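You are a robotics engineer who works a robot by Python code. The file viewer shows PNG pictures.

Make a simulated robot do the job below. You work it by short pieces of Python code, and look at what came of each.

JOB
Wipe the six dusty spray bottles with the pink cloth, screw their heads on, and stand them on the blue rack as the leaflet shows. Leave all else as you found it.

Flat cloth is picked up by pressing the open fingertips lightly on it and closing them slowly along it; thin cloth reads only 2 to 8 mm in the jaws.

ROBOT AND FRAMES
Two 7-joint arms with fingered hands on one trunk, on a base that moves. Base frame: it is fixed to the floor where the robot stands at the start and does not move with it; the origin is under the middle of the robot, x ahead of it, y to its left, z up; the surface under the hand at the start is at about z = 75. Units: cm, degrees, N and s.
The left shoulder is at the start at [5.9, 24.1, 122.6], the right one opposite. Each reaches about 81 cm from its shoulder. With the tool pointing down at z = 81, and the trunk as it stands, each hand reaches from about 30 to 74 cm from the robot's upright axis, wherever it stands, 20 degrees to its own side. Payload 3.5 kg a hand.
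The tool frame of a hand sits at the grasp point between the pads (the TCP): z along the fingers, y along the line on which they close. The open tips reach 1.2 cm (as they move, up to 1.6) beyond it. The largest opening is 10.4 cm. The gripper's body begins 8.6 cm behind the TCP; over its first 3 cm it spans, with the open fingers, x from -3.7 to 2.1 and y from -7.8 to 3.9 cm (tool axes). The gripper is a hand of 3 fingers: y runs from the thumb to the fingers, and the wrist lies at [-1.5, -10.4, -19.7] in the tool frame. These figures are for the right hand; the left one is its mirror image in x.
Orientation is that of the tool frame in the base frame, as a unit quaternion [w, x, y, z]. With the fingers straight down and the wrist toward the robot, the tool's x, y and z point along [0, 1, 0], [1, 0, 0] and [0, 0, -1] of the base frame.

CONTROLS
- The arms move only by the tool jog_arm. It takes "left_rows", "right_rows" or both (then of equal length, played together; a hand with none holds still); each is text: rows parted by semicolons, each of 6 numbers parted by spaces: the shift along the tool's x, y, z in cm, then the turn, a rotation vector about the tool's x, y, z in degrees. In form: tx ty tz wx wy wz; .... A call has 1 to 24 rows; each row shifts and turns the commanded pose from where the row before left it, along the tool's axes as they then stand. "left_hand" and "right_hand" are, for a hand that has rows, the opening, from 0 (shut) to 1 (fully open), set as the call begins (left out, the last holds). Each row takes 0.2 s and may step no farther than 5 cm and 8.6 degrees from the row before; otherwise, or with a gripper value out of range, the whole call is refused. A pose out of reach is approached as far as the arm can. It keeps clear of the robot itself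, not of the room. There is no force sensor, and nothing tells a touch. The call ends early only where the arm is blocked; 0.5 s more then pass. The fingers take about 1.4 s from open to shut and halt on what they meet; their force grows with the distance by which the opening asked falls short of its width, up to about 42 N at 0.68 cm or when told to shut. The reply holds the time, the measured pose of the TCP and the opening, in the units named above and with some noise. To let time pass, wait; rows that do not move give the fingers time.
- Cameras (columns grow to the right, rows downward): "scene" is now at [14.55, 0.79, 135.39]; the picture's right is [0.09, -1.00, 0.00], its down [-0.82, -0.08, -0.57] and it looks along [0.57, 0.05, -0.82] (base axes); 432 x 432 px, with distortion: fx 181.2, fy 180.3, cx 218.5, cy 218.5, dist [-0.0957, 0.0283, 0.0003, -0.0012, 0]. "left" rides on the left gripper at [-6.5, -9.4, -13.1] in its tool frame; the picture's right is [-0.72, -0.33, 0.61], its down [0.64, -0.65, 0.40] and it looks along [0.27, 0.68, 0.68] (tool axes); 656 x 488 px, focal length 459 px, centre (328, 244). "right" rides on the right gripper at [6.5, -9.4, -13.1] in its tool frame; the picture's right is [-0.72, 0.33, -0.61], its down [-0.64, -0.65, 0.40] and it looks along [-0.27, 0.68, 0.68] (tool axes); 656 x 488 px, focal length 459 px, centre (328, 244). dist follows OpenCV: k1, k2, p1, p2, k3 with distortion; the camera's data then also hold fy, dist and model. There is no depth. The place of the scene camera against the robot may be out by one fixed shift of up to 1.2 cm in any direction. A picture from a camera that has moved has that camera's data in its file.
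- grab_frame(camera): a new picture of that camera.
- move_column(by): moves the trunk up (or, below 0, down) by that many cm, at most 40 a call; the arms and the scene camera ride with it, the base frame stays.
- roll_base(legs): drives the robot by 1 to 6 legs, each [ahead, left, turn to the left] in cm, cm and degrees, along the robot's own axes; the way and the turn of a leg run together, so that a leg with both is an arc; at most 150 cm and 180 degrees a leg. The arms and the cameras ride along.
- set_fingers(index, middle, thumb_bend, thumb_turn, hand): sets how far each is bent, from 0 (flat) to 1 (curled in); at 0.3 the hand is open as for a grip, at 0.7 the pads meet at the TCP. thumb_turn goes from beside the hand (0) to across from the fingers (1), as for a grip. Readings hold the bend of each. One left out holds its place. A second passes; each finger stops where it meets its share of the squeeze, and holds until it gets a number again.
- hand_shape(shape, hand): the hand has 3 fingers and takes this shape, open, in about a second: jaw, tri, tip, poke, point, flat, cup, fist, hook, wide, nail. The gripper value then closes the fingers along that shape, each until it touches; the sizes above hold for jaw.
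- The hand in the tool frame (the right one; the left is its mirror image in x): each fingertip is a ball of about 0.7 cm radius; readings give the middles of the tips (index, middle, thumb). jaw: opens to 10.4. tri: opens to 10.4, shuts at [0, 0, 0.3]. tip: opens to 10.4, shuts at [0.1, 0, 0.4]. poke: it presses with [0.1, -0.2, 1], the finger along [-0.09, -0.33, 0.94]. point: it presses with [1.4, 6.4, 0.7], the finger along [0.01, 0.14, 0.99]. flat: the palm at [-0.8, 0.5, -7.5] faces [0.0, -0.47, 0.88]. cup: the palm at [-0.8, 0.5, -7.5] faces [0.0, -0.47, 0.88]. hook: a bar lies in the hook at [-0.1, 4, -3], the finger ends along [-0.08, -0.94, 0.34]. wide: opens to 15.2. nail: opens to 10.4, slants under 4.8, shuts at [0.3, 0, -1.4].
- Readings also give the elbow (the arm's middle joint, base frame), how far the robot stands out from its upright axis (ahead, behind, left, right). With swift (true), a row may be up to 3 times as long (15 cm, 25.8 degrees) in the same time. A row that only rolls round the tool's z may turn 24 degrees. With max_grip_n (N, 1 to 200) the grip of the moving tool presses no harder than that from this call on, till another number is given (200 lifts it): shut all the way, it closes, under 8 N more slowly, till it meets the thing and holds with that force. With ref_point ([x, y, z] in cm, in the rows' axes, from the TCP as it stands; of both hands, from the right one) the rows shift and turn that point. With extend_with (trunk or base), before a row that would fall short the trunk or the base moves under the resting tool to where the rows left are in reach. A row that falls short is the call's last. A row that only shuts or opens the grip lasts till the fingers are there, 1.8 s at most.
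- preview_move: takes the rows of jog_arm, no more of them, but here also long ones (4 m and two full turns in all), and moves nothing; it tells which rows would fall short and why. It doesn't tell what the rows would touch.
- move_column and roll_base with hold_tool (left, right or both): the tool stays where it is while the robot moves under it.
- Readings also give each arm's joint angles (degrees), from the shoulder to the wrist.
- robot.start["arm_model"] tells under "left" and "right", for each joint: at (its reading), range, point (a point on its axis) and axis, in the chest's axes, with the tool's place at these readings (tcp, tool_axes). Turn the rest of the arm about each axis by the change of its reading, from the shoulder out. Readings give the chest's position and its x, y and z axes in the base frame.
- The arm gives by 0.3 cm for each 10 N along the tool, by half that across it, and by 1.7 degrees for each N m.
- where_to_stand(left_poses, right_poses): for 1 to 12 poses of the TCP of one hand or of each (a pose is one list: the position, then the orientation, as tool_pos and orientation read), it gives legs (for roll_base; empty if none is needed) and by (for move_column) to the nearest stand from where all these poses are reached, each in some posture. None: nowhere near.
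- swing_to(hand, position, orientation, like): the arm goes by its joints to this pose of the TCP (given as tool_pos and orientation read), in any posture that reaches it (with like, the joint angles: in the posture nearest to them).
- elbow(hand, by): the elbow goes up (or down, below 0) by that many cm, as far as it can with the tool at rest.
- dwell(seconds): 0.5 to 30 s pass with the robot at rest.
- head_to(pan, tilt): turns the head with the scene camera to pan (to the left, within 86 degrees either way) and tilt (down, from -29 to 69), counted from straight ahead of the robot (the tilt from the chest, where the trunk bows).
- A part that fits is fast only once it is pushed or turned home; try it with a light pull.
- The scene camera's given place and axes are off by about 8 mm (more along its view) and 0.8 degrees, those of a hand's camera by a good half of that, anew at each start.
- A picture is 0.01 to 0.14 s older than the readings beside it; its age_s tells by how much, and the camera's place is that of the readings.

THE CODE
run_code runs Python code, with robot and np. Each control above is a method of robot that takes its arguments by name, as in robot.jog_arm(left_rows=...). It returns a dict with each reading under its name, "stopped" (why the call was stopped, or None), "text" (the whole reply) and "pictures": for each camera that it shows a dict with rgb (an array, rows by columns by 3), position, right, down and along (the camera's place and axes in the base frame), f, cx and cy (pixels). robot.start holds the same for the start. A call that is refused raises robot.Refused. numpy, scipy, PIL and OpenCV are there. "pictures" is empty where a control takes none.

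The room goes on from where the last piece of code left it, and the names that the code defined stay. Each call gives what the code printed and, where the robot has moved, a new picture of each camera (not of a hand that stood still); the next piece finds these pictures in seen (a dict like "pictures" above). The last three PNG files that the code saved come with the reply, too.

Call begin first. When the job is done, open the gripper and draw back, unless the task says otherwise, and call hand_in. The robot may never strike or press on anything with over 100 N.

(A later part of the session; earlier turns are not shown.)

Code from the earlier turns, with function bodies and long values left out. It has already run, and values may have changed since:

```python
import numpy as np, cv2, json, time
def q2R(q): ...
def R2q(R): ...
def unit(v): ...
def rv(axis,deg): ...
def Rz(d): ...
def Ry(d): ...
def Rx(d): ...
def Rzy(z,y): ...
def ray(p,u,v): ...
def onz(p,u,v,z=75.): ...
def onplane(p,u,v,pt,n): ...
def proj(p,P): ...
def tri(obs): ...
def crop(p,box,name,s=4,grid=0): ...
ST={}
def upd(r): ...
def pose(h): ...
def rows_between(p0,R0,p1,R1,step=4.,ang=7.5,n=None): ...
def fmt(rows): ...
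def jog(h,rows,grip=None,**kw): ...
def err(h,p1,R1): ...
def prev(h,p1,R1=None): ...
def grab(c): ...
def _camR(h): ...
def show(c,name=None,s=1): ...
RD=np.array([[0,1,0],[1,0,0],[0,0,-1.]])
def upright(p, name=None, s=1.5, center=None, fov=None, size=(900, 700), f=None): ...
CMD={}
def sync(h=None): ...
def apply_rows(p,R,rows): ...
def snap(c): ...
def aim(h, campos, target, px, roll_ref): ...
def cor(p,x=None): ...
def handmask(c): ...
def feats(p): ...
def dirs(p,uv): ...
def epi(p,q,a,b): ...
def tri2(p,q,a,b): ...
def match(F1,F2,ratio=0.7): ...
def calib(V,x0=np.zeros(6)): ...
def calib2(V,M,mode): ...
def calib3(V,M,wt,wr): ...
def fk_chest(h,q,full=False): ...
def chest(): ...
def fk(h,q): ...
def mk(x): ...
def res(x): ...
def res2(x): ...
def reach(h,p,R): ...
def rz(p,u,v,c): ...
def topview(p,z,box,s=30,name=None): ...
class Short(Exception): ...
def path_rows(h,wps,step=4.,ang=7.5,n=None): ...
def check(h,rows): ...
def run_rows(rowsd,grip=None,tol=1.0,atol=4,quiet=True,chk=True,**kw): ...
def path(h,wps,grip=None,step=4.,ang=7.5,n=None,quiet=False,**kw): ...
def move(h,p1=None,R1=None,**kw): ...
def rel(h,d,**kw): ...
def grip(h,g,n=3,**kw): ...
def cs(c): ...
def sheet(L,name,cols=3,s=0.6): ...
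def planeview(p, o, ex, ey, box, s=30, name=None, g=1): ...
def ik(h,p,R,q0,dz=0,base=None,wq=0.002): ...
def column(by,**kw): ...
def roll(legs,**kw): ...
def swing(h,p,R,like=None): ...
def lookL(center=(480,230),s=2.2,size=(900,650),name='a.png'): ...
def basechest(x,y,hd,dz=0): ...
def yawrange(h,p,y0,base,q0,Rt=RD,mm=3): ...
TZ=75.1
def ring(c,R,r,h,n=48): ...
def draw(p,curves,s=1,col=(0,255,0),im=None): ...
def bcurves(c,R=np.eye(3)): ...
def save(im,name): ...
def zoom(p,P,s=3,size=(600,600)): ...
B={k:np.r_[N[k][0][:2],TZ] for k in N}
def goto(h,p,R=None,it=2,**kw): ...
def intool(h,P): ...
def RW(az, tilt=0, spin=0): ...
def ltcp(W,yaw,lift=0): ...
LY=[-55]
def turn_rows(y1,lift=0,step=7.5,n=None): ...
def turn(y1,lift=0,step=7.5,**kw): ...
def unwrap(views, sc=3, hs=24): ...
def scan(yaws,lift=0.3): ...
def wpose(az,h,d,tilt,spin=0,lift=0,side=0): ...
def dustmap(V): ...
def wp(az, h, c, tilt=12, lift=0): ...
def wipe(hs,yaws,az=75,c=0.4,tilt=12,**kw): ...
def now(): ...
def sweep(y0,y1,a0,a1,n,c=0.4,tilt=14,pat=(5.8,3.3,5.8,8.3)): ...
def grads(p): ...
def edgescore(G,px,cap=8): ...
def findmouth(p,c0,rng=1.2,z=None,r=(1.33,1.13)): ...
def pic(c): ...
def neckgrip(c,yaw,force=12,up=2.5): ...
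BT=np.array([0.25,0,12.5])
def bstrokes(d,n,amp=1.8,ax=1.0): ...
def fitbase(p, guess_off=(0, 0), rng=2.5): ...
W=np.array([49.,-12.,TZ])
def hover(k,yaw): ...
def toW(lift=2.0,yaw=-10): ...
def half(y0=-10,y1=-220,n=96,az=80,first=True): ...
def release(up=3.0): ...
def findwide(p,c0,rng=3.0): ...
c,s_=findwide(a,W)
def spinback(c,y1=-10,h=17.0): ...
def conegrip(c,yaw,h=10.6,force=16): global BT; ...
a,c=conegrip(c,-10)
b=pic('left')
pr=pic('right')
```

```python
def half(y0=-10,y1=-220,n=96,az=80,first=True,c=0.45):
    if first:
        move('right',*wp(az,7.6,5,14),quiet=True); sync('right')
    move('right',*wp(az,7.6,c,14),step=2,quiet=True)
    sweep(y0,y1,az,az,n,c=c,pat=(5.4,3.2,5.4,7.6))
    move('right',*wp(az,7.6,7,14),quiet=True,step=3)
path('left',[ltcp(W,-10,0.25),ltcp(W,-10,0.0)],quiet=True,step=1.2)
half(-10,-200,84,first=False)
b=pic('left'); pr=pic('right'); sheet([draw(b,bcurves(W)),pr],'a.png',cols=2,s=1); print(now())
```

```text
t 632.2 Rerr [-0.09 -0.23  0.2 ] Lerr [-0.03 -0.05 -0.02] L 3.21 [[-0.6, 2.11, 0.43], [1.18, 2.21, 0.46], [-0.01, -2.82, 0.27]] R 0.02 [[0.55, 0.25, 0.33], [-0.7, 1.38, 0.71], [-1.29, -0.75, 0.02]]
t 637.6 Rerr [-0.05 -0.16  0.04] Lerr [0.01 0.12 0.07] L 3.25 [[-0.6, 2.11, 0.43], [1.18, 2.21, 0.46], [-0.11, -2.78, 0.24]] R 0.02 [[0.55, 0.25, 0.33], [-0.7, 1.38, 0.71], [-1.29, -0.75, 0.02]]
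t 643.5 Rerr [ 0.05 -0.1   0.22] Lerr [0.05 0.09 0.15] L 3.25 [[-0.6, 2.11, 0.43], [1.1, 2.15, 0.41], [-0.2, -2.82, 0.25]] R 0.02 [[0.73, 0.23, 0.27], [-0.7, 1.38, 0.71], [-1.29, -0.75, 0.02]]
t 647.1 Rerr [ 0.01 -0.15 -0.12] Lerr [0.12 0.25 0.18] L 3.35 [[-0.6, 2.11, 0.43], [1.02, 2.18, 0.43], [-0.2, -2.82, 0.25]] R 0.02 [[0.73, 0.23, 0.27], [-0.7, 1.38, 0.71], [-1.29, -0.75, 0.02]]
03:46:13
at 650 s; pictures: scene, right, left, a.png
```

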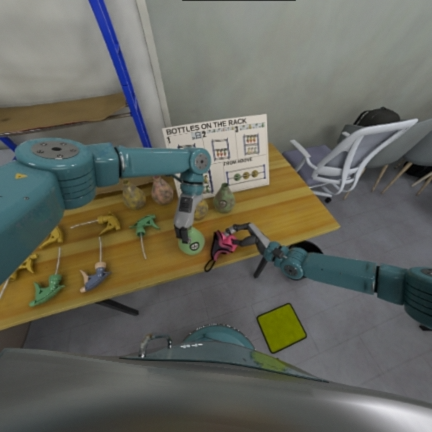

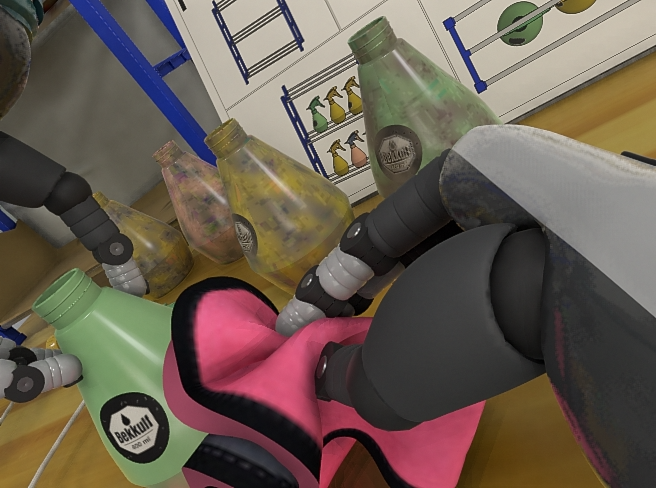

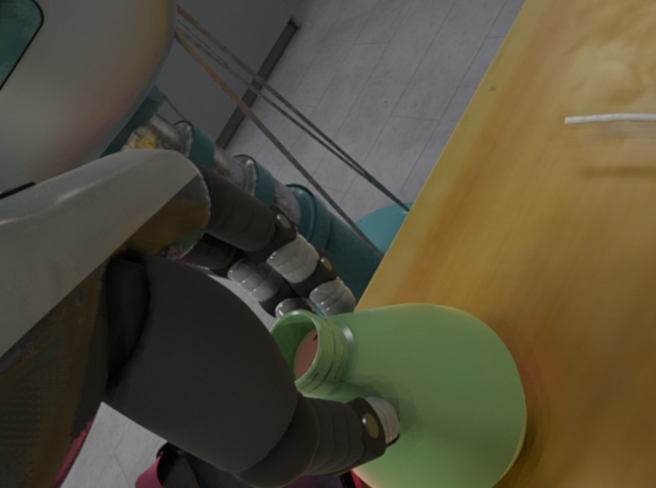

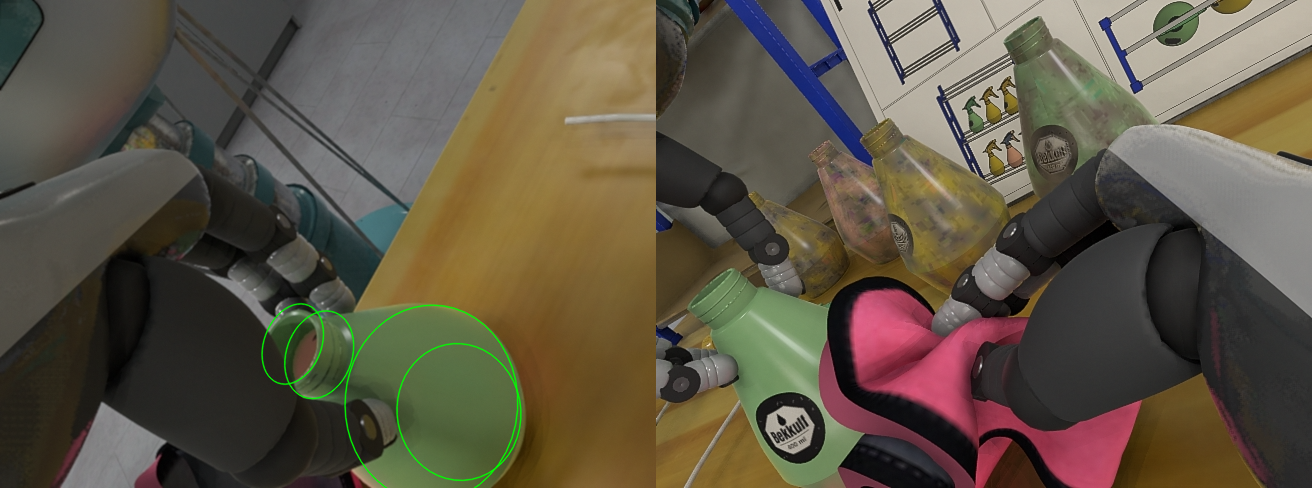

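```python
VIEW=aim('right',W+[-18,-25,18],W+[0,0,6.5],(150,130),Rz(45)@RD)
def inspect(yaws=(-215,-125,-35,30)):
    move('right',*VIEW,quiet=True)
    V=[]
    for y in yaws:
        turn(y,0.15,step=8.4); V.append((cs('right'),pose('left')[0]+pose('left')[1]@BT,y))
    sheet([zoom(v[0],v[1]+[0,0,6],s=2.0,size=(330,480)) for v in V],'a.png',cols=4,s=1)
    print(now(),ST['left_fingertips'],ST['right_fingertips'])
    return V
V=inspect()
```

```text
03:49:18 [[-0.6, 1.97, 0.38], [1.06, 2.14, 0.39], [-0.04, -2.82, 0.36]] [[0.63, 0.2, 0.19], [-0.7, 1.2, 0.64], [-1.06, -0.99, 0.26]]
at 669 s; pictures: scene, right, left, a.png
```

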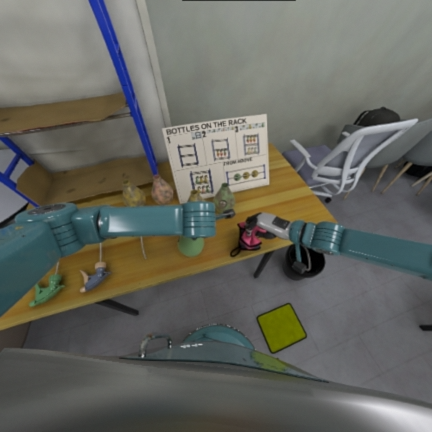

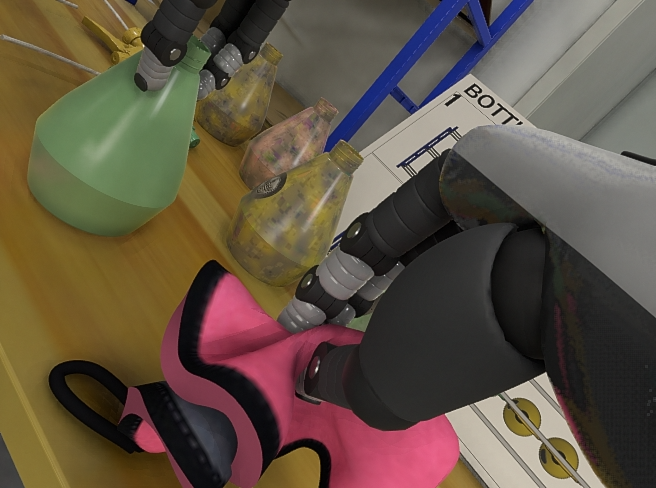

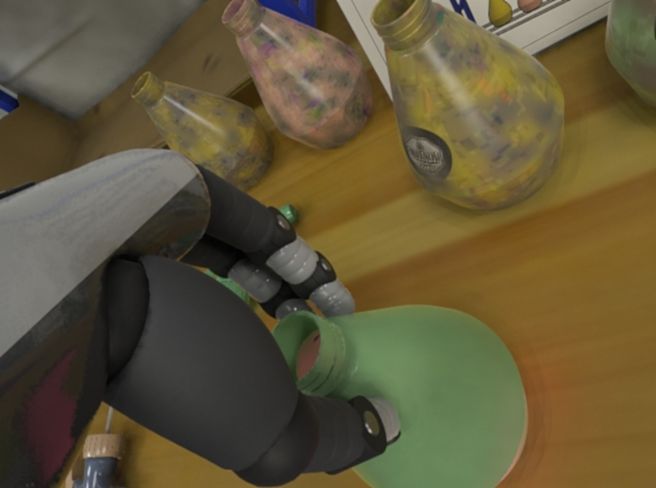

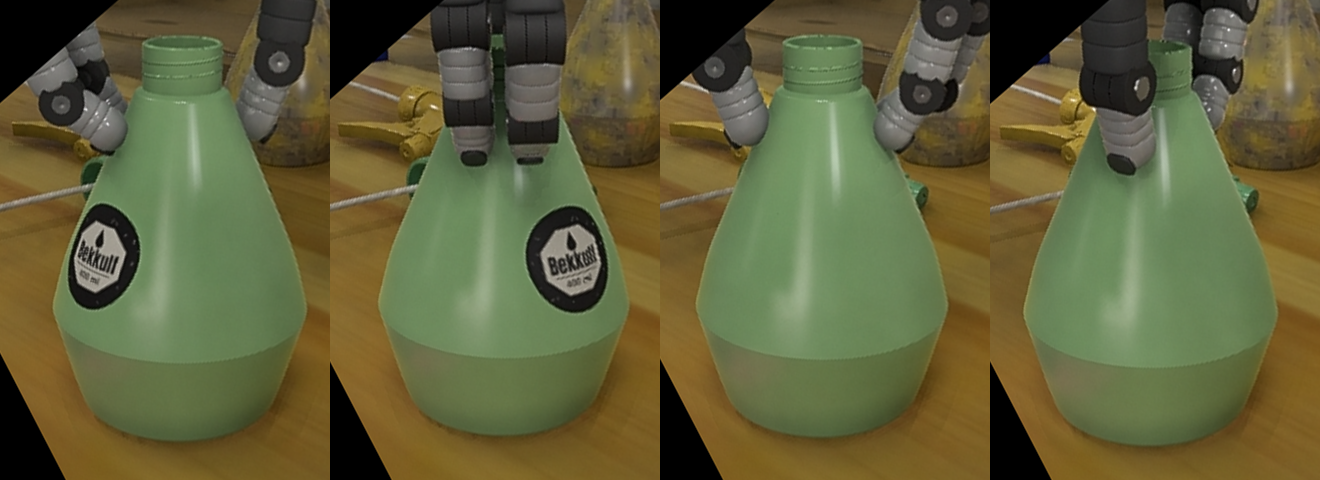

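```python
move('right',[54,-56,92],Rz(20)@RD,quiet=True)
def carry(dst,yaw,lift=1.2,via=()):
    p,R=CMD['left']; c=p+R@BT
    wps=[(p+[0,0,lift],R)]
    y0=LY[0]
    for i,v in enumerate(via): wps.append(ltcp(np.r_[v[:2],TZ],y0+(yaw-y0)*(i+1)/(len(via)+1),lift))
    wps+=[ltcp(dst,yaw,lift),ltcp(dst,yaw,0.1)]
    path('left',wps,step=2.5,quiet=True); LY[0]=yaw
def letgo(up=7):
    run_rows({'left':[[0]*6]*4+[[0,0,-up/3,0,0,0]]*3},{'left':0.6},chk=False)
turn(-20,0.8,step=8.4)
b=pic('left'); print(ST['left_finger_gap'])
P1=np.array([56.5,-38,TZ])
carry(P1,-55,0.6,via=[(52,-25)])
b2=pic('left')
letgo(); B['g1']=P1.copy()
b3=pic('left')
sheet([b,b2,draw(b3,bcurves(P1))],'a.png',cols=3,s=0.7); print(now())
```

```text
3.15
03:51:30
at 682 s; pictures: scene, right, left, a.png
```

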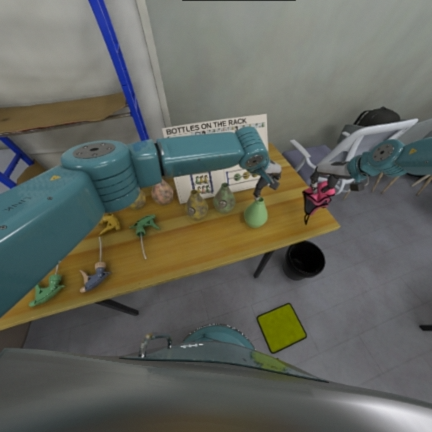

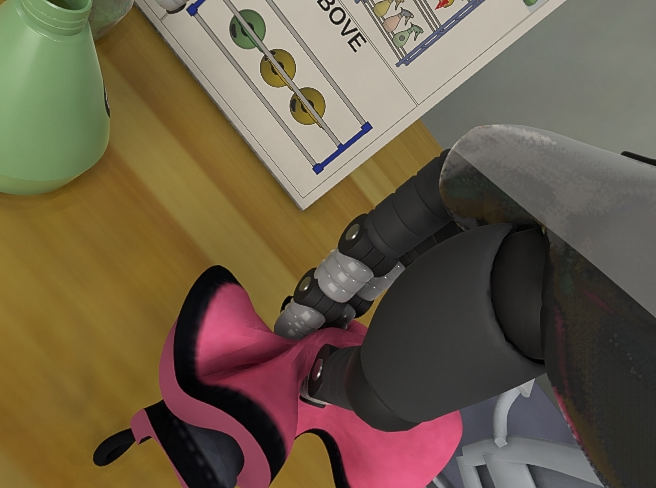

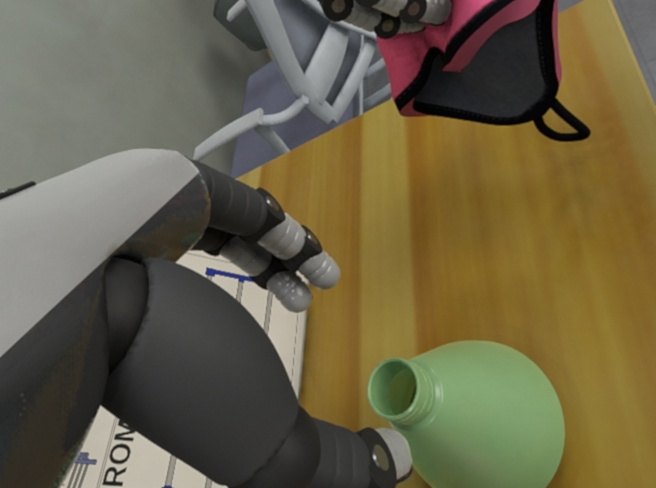

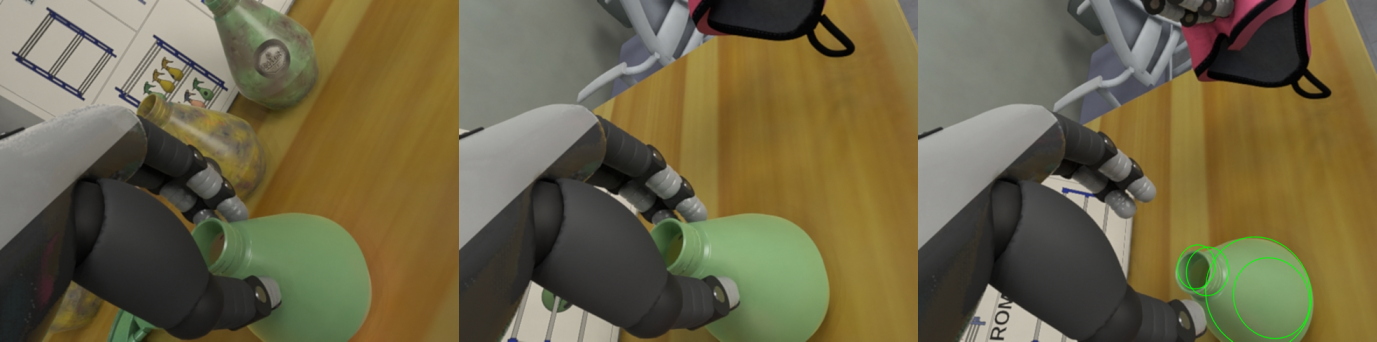

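```python
LOOK=aim('left',[36,18,103],[48,-15,78],(480,230),Rz(-70)@RD)
path('left',[([52,-25,97],Rz(-60)@RD),LOOK],quiet=True)
path('right',[([52,-52,101],Rz(30)@RD),([49,-30,101],Rz(70)@RD),([48.8,-15,92],Rz(97)@RD),([48.8,-15,84],None)],quiet=True)
ims=[upright(pic('left'),None,s=1.8,center=(480,200),size=(600,560))]
move('right',[48.8,-15,78],step=1.5)
ims.append(upright(pic('left'),None,s=1.8,center=(480,200),size=(600,560)))
sheet(ims,'a.png',cols=2,s=1); print(now())
```

```text
right at [ 48.74 -14.97  77.98] err [-0.06  0.03 -0.02] 0.5 deg gap 0.02 q [69.6, -6.0, -96.9, 42.6, -66.9, 54.6, 101.7]
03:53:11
at 693 s; pictures: scene, right, left, a.png
```

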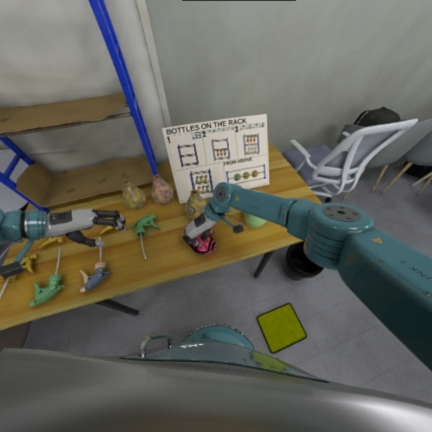

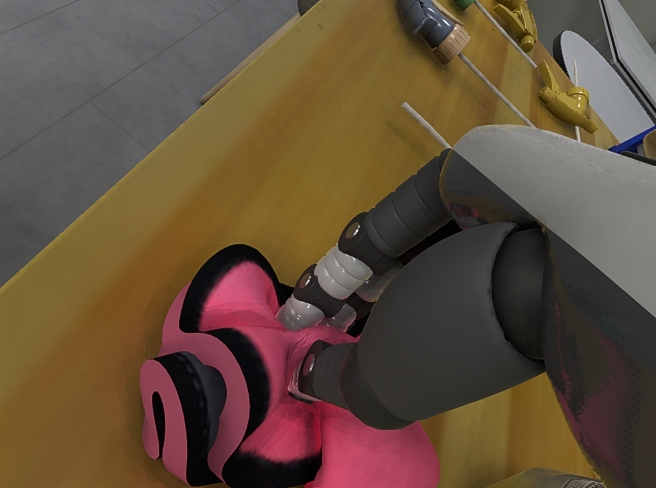

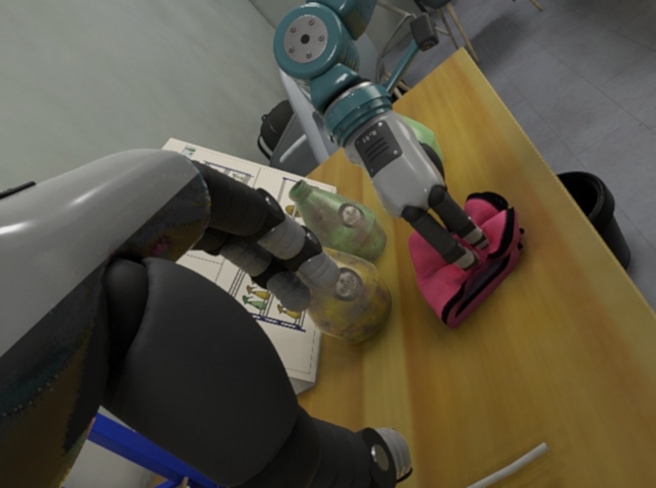

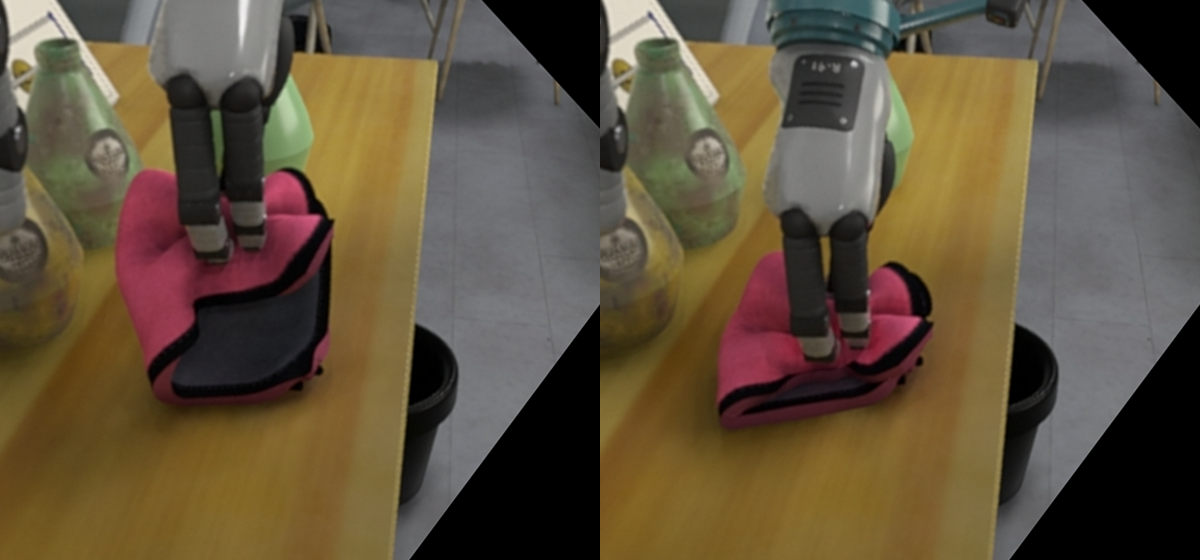

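```python
grip('right',0.9,n=6)
move('right',[48.8,-15,88],step=2.5,quiet=True)
pl=cs('left');pr=pic('right')
sheet([upright(pl,None,s=2.2,center=(470,260),size=(656,488)),pr],'a.png',cols=2,s=1); print(now())
```

```text
right gap 8.98 tips [[0.55, 5.35, 0.45], [-1.12, 5.36, 0.27], [0.11, -5.52, 0.31]] bend [0.34, 0.34, 0.36, 0.98]
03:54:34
at 702 s; pictures: scene, right, a.png
```

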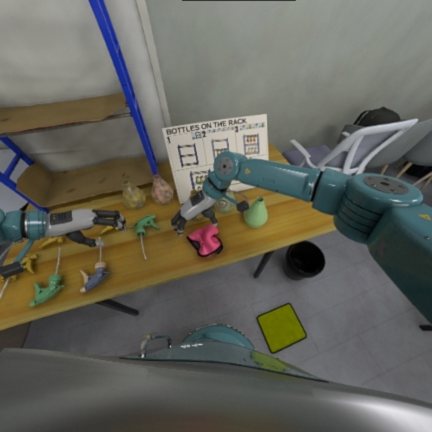

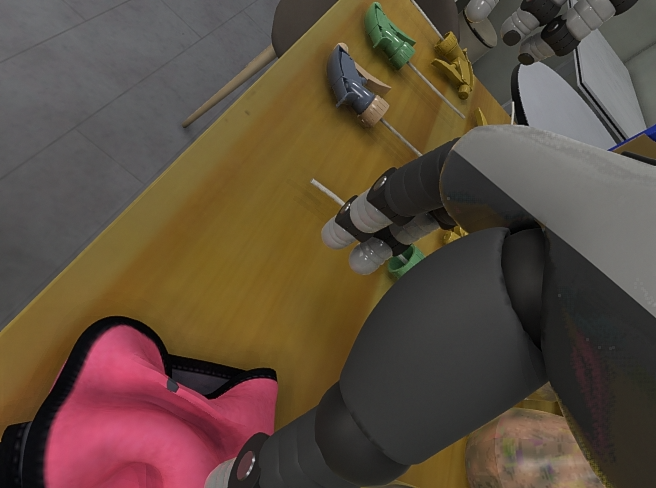

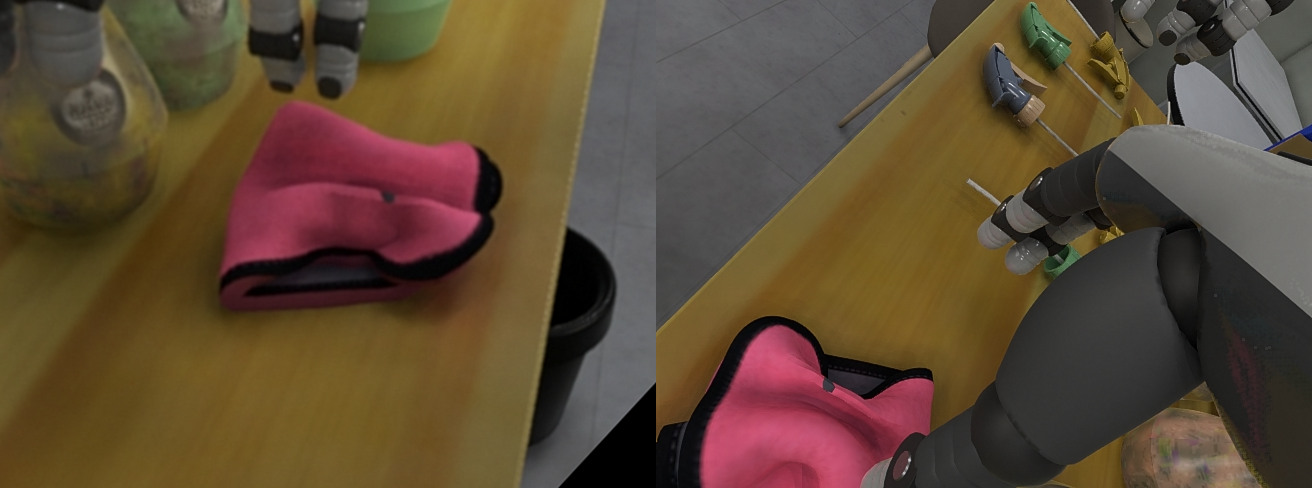

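```python
p,R=aim('right',[42,-22,106],[48.5,-16,76],(170,230),Rz(45)@Ry(20)@RD)
print(p)
move('right',p,R,quiet=True)
pr=cs('right')
sheet([topview(pr,76.5,(36,60,-30,-2),24),topview(pl,76.5,(36,60,-30,-2),24)],'a.png',cols=2,s=1); print(now(),ST['right_joint angles'])
```

```text
[ 50.24 -23.18  90.74]
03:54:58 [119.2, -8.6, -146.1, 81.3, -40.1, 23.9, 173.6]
at 705 s; pictures: scene, right, a.png
```

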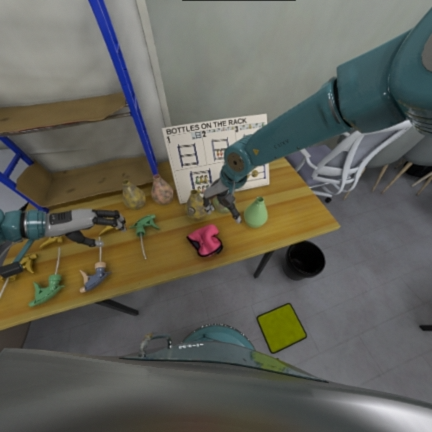

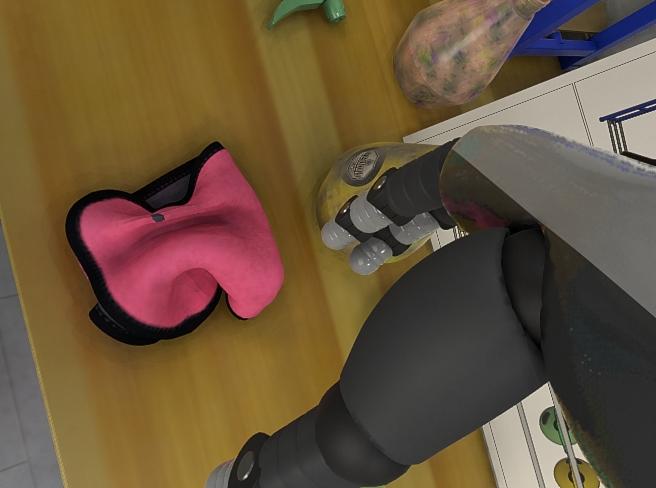

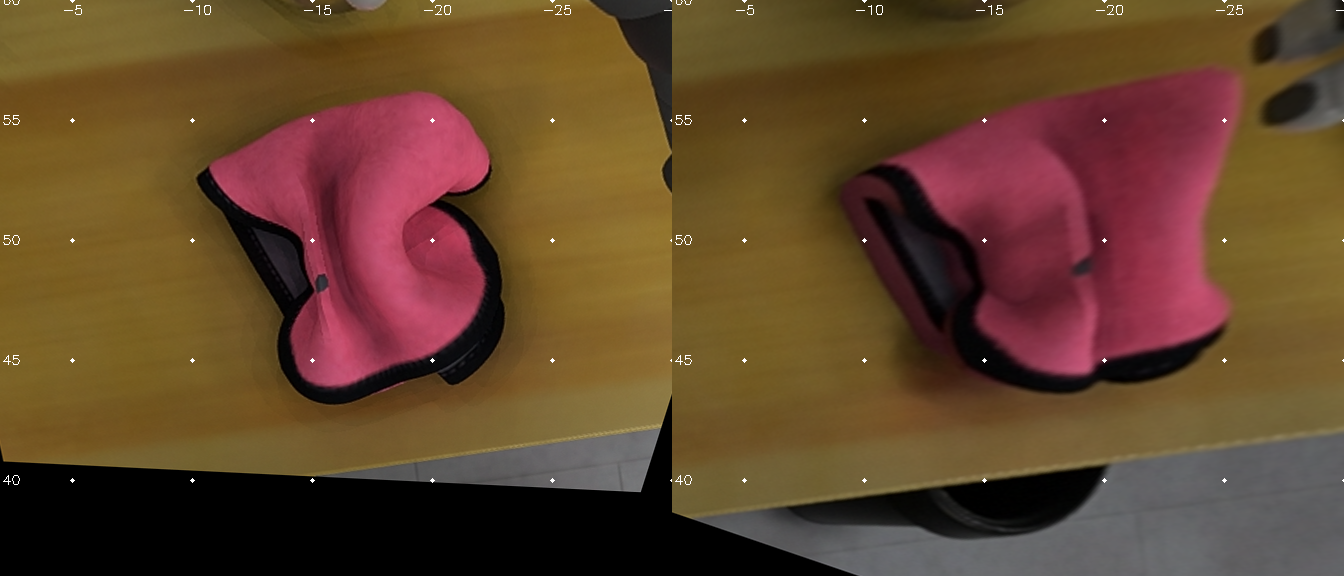

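```python
column(20)
R=Rz(70)@RD
q,e,m=ik('right',[46,-26,112],R,[50,45,-55,100,70,-60,-20]); print(q,e,m)
swing('right',[46,-26,112],R,like=q)
column(-20)
print(now())
```

```text
chest [3.91, -12.97, 142.53] [0.9649, -0.262, -0.0179] L [ 46.57   7.74 113.72] R [ 50.05 -23.24 110.59]
[ 60.32  23.78 -65.86  88.47  79.91 -66.35 -31.23] 0.00022093628401401673 46.77782095747046
right swung to [ 46.04 -25.89 112.06] (array([0.04, 0.11, 0.06]), np.float64(0.25866892054015755)) [59.8, 23.8, -65.3, 88.9, 79.3, -66.6, -31.1]
chest [7.21, -13.96, 122.61] [0.959, -0.2603, -0.1123] L [46.42  7.56 93.77] R [ 46.09 -25.98  92.06]
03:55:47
at 717 s; pictures: scene, right
```

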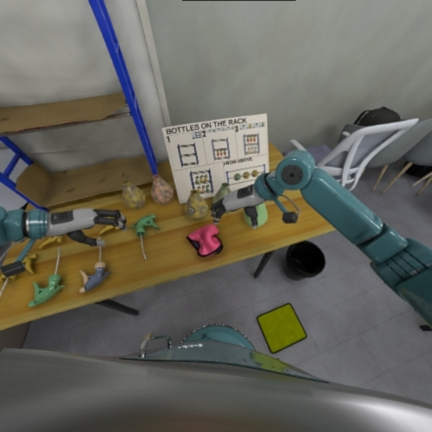

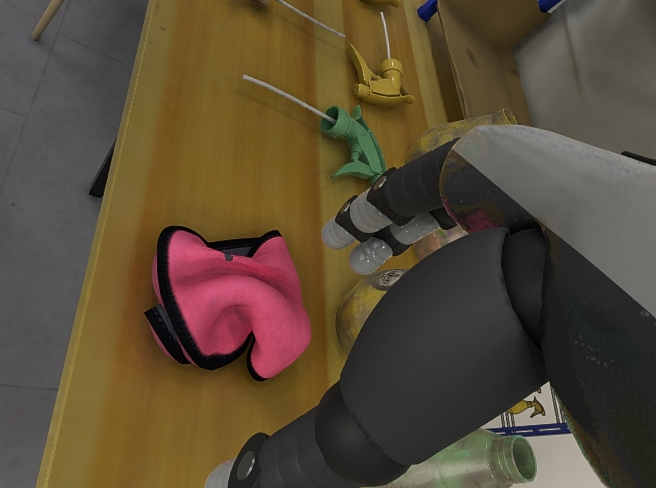

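```python
RC=Rz(100)@RD
move('right',[50,-17.3,84],RC,grip=0.25,quiet=True); sync('right')
move('right',[50,-17.3,76.95],step=1.5)
for g in (0.5,0.75,1.0): grip('right',g,n=2)
move('right',[50,-17.3,83],step=2,quiet=True)
move('right',[48,-25,90],Rz(70)@RD,quiet=True)
pr=cs('right'); pl=pic('left')
sheet([topview(pr,76.5,(36,60,-30,-2),24),upright(pl,None,s=2.2,center=(470,260),size=(656,576))],'a.png',cols=2,s=1); print(now(),ST['right_joint angles'])
```

```text
right at [ 49.82 -17.24  77.17] err [-0.18  0.06  0.22] 0.2 deg gap 2.65 q [64.1, -9.3, -77.9, 31.1, 97.9, -65.3, -88.0]
right gap 3.23 tips [[0.68, 1.78, 0.19], [-1.09, 2.15, 0.16], [0.19, -0.64, -0.23]] bend [0.63, 0.6, 0.63, 1.0]
right gap 4.51 tips [[0.58, 2.92, 0.35], [-1.08, 3.93, 0.37], [0.15, -2.04, 0.14]] bend [0.53, 0.46, 0.59, 1.0]
right gap 10.38 tips [[0.63, 5.89, 0.22], [-1.09, 6.01, 0.29], [-0.03, -5.87, 0.19]] bend [0.29, 0.3, 0.29, 0.97]
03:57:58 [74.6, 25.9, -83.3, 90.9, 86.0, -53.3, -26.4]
at 732 s; pictures: scene, right, a.png
```

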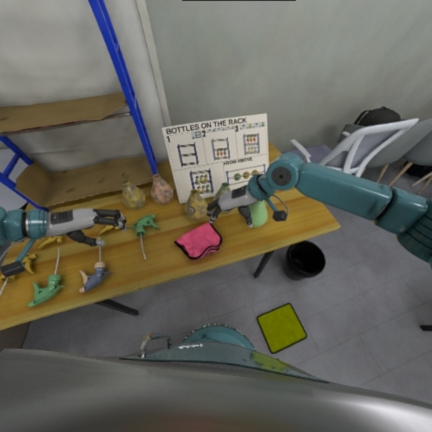

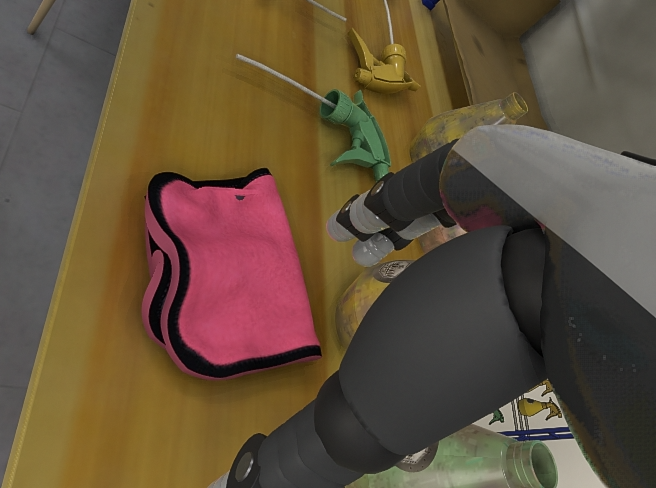

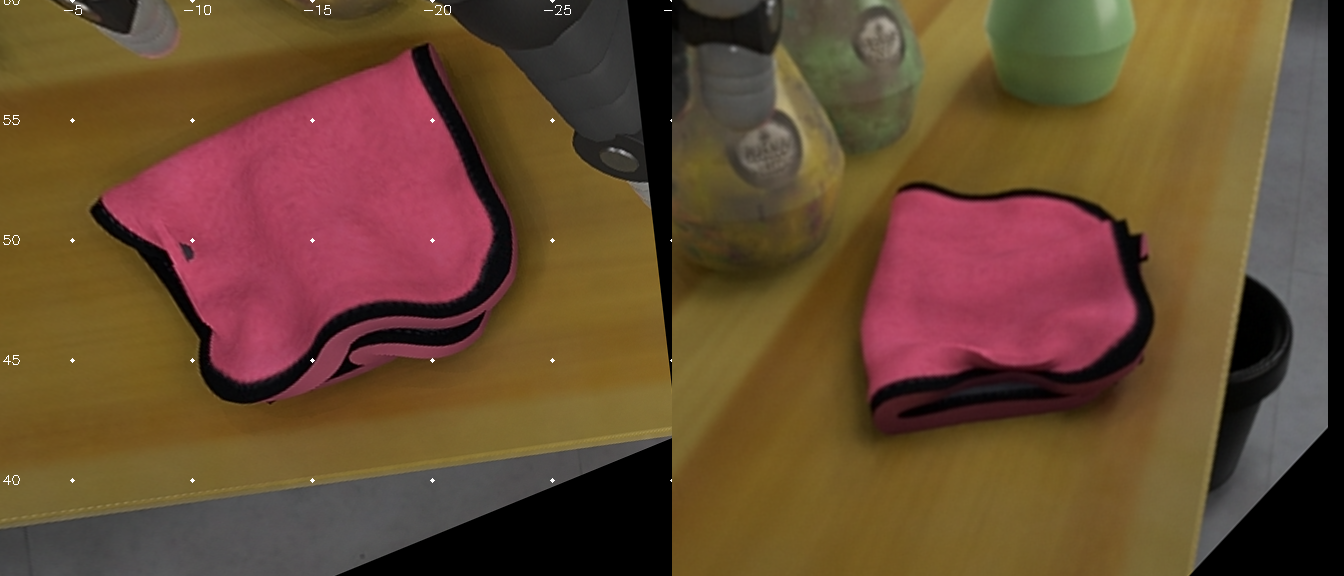

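```python
RP_=RW(100,50); PIN=np.array([52.3,-20.6,77.3]); WC=np.array([50.0,-12.9,TZ])
def fetch(k,yaw,h=10.6,via=None):
    R=Rz(yaw)@RD
    path('left',(via or [])+[(B[k]+[0,0,17.5],R)],grip=0.6,quiet=True); LY[0]=yaw
    a,c=conegrip(B[k],yaw,h); B[k]=c
    return a
move('right',[44,-42,96],RW(80,50),grip=0.0,quiet=True)
a=fetch('g1',-55,via=[([50,-10,96],Rz(-55)@RD)])
b=pic('left')
sheet([draw(a,bcurves(B['g1'])),b],'a.png',cols=2,s=1); print(now(),ST['right_joint angles'])
```

```text
mouth [ 56.58 -37.56  75.1 ] 15.865532541954934
left gap 3.46 tips [[-0.55, 2.38, 0.39], [1.02, 2.14, 0.37], [0.0, -2.7, 0.31]] bend [0.57, 0.58, 0.55, 1.0]
bottle in tool [-0.16 -0.08 10.61]
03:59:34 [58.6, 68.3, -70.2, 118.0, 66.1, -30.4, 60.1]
at 743 s; pictures: scene, right, left, a.png
```

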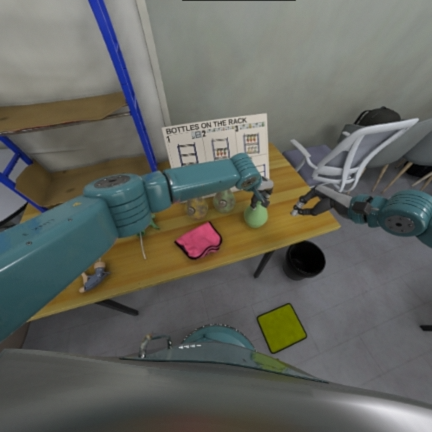

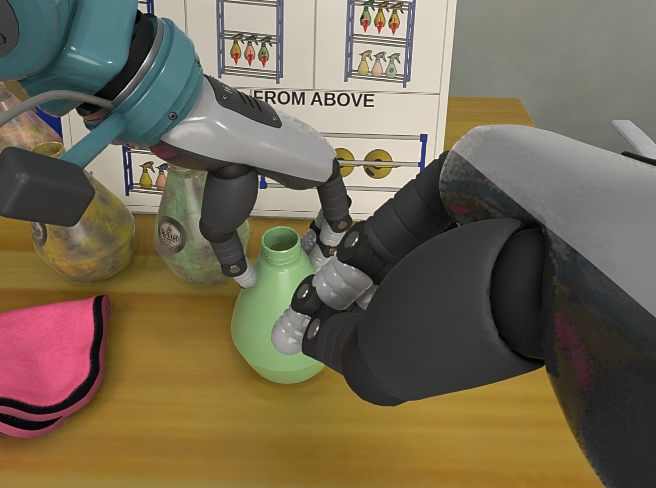

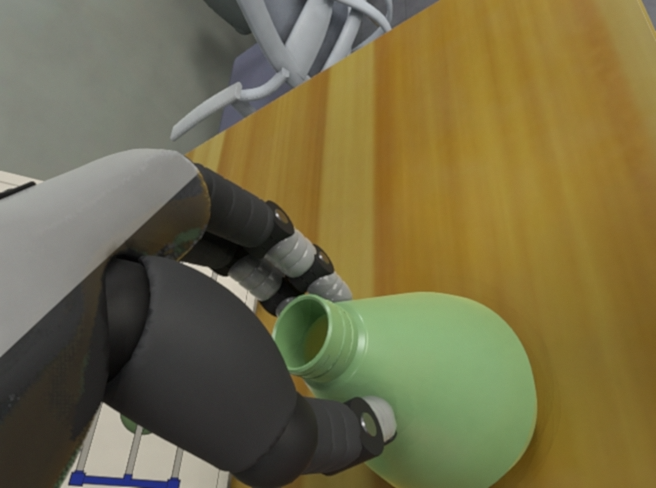

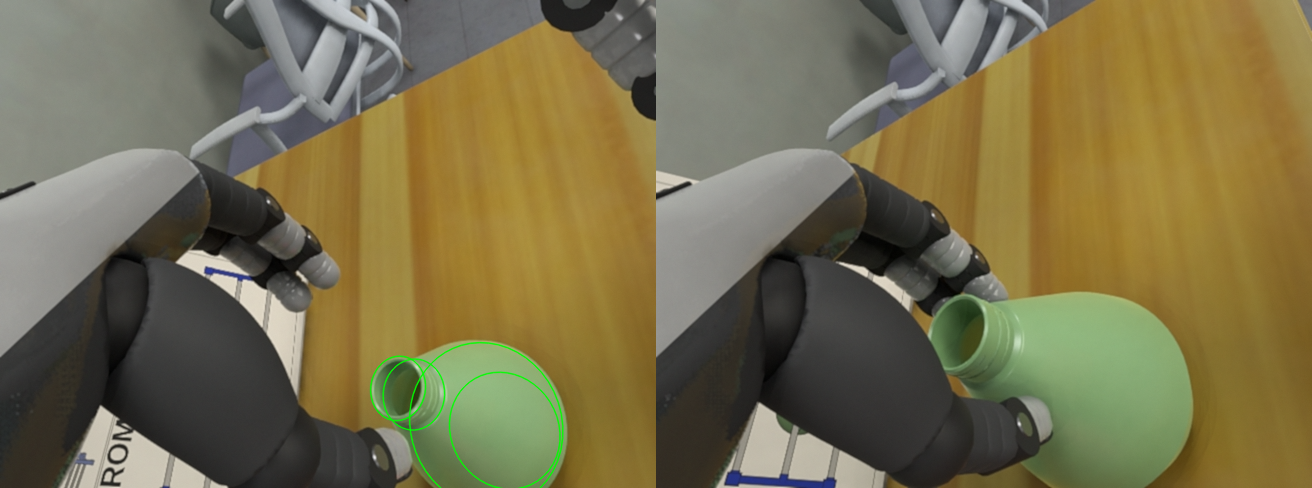

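```python
def conegrip(c,yaw,h=10.6,force=16):
    global BT
    R=Rz(yaw)@RD
    a=cs('left'); c,s_=findmouth(a,c,0.6); print('mouth',c,s_)
    if s_<8: save(draw(a,bcurves(c)),'a.png'); raise Short('mouth not found')
    CMD['left']=pose('left')
    BT=np.array([0.2,0,h]); move('left',c-R@BT,R,step=2,quiet=True)
    for i in range(2):
        a=cs('left'); c2,s2=findmouth(a,c,0.3)
        if s2>8: c=c2
        e=intool('left',c)-BT
        if abs(e[0])<0.13 and abs(e[1])<0.3 and abs(e[2])<0.25: break
        CMD['left']=pose('left'); move('left',c-R@BT,R,quiet=True)
    grip('left',0.0,n=5,max_grip_n=force); LY[0]=yaw
    print('bottle in tool',intool('left',c))
    return a,c
grip('left',0.6,n=3)
a,c=conegrip(B['g1'],-55)
p,R=CMD['left']
path('left',[(p+[0,0,3.5],R),ltcp(np.array([52,-27,TZ]),-50,3.5),ltcp(WC,-45,3.5)],step=2.5,quiet=True); LY[0]=-45
path('right',[([47,-30,88],RP_),(PIN+[0,0,2.5],RP_)],quiet=True); sync()
move('right',PIN,step=1)
W=WC.copy()
for l in (1.8,1.3,0.9,0.6):
    turn(-45,l); print(l,pose('left')[0]-CMD['left'][0],ST['left_fingertips'])
sheet([pic('left'),pic('right')],'a.png',cols=2,s=1); print(now())
```

```text
left gap 6.13 tips [[-0.63, 3.76, 0.45], [1.17, 3.84, 0.4], [0.06, -4.0, 0.33]] bend [0.46, 0.46, 0.47, 1.0]
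mouth [ 56.56 -37.62  75.1 ] 14.680472527915502
left gap 3.2 tips [[-0.56, 2.33, 0.35], [1.1, 2.39, 0.34], [0.01, -2.64, 0.28]] bend [0.58, 0.57, 0.57, 1.0]
bottle in tool [ 0.17 -0.04 10.61]
right at [ 52.42 -20.55  77.39] err [0.12 0.05 0.09] 0.0 deg gap 0.0 q [53.3, 16.9, -79.7, 65.4, 84.7, -22.5, 16.0]
1.8 [-0.05 -0.09  0.13] [[-0.56, 2.33, 0.35], [1.17, 2.32, 0.4], [0.01, -2.64, 0.28]]
1.3 [0.15 0.03 0.04] [[-0.56, 2.33, 0.35], [1.17, 2.32, 0.4], [0.01, -2.64, 0.28]]
0.9 [ 0.12 -0.11  0.2 ] [[-0.56, 2.33, 0.35], [1.17, 2.32, 0.4], [0.12, -2.6, 0.24]]
0.6 [ 0.27 -0.19  0.45] [[-0.56, 2.33, 0.35], [1.17, 2.32, 0.4], [0.12, -2.6, 0.24]]
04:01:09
at 761 s; pictures: scene, right, left, a.png
```

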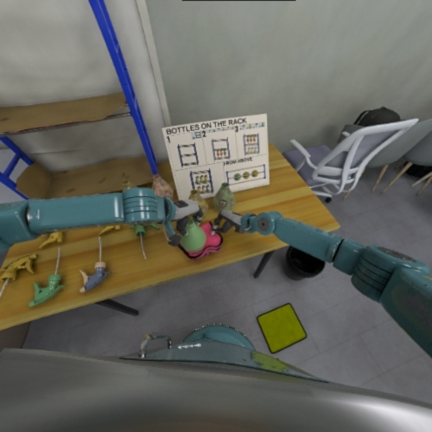

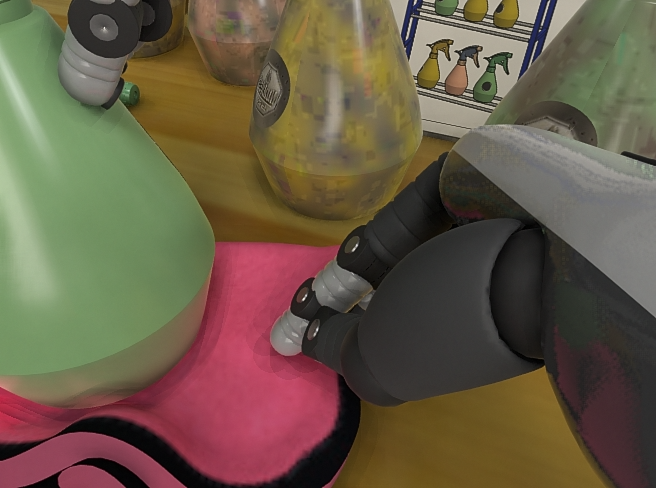

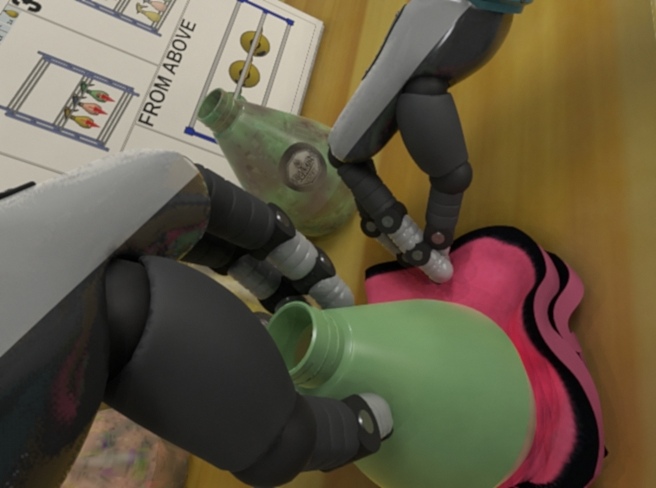

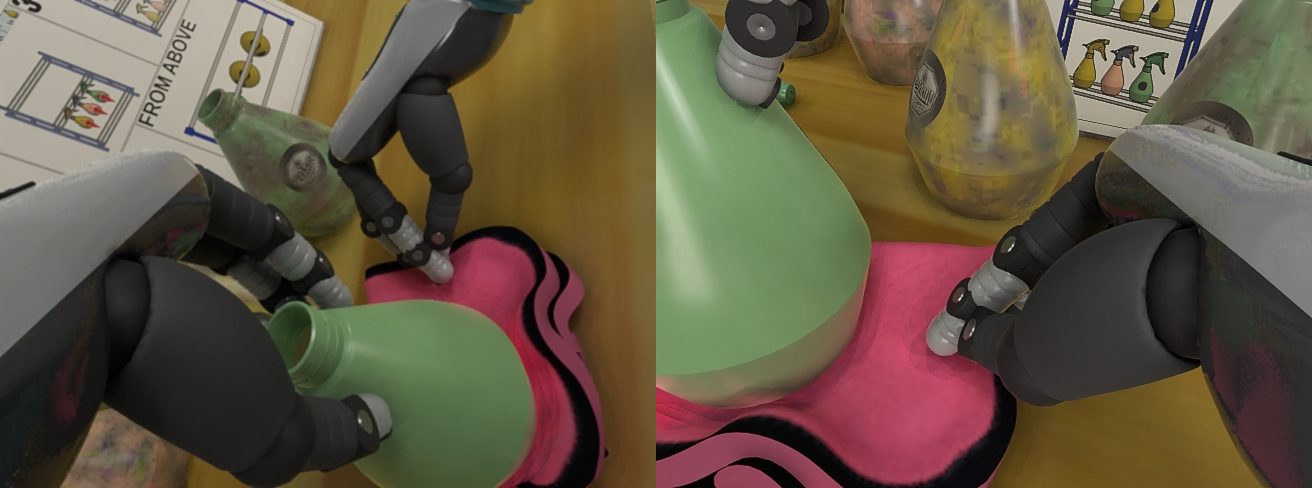

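```python
def twist(lift=0.85,y0=-45,amp=96,cycles=1,st=0.7):
    for cyc in range(cycles):
        ys=list(y0-np.arange(1,13)*amp/12)+list(y0-amp+np.arange(1,13)*amp/12)
        wps=[ltcp(W+[0,st*[1,0,-1,0][i%4],0],y,lift) for i,y in enumerate(ys)]
        path('left',wps,n=1,quiet=True); LY[0]=y0
        print('Lerr',pose('left')[0]-CMD['left'][0],ST['left_fingertips'],'Rerr',pose('right')[0]-CMD['right'][0])
turn(-45,0.85)
move('right',PIN-[0,0,0.2],quiet=True)
twist(cycles=2)
l1=pic('left');r1=pic('right')
turn(-45,4)
r2=pic('right')
sheet([l1,r1,r2],'a.png',cols=3,s=0.7); print(now())
```

```text
Lerr [ 0.14 -0.12  0.34] [[-0.56, 2.18, 0.4], [1.12, 2.2, 0.35], [-0.01, -2.61, 0.28]] Rerr [0.1  0.04 0.06]
Lerr [ 0.16 -0.12  0.26] [[-0.56, 2.18, 0.4], [1.06, 2.21, 0.41], [-0.08, -2.51, 0.25]] Rerr [0.11 0.03 0.05]
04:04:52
at 782 s; pictures: scene, left, a.png
```

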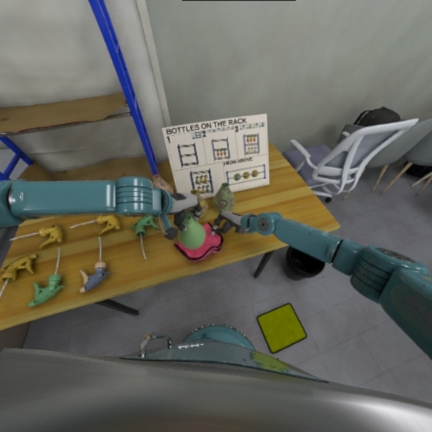

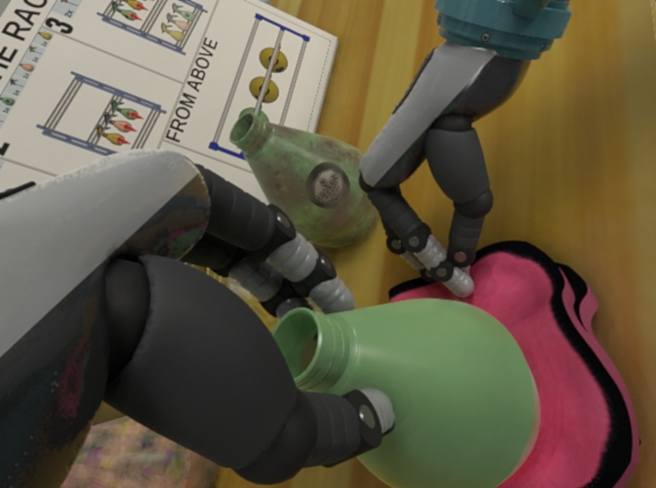

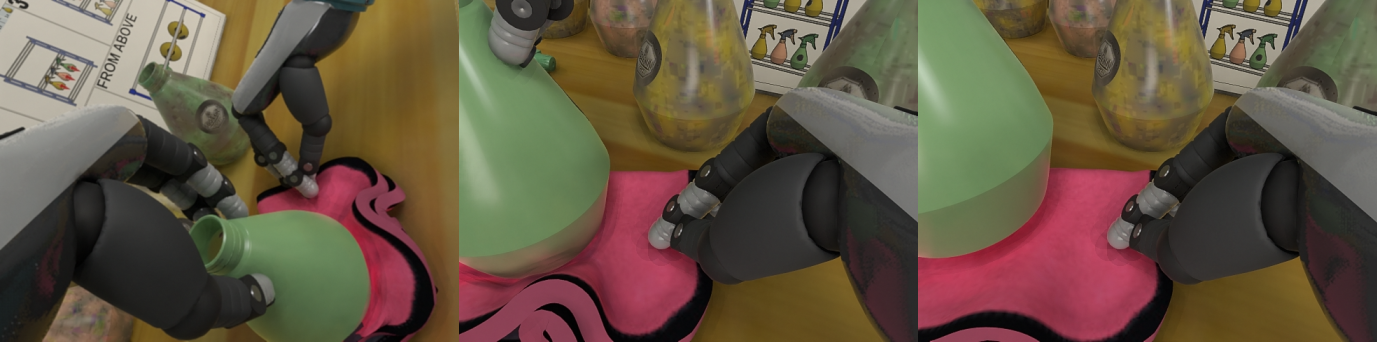

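```python
o,d=ray(r2,110,70); print(o,d); 
Qi=o+d*16; print(Qi)
dh=unit([d[0],d[1],0])
def tiltpose(Q,tilt,yaw=-45):
    Rt=rv(np.cross([0,0,1],dh),tilt)@Rz(yaw)@RD
    return Q-Rt@BT,Rt
tp_=tiltpose(Qi,50); print(tp_,ik('left',*tp_,ST['left_joint angles']))
```

```text
[ 44.54 -25.89  90.79] [ 0.53  0.76 -0.36]
[ 53.09 -13.65  85.03]
(array([57.64, -7.08, 92.  ]), array([[ 0.51,  0.74, -0.44],
       [ 0.42, -0.66, -0.63],
       [-0.75,  0.13, -0.64]])) (array([ 35.59,  42.25, -28.24,  79.  , 107.68, -60.64, -15.6 ]), np.float64(0.0005877699061247352), 54.3565532378436)
at 782 s; pictures: none, as the robot has not moved
```

```python
Qi=np.array([52.5,-13.0,84.5])
def lookbase():
    path('left',[ltcp(W,-45,6),tiltpose(Qi,50)],step=2.5,ang=6,quiet=True)
    r=cs('right'); print(ST['left_fingertips'])
    path('left',[ltcp(W,-45,6)],step=2.5,ang=6,quiet=True)
    return r
r=lookbase(); save(r['rgb'],'a.png'); print(now())
```

```text
[[-0.52, 1.98, 0.4], [1.17, 2.17, 0.4], [-0.03, -2.39, 0.35]]
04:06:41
at 794 s; pictures: scene, left, a.png
```

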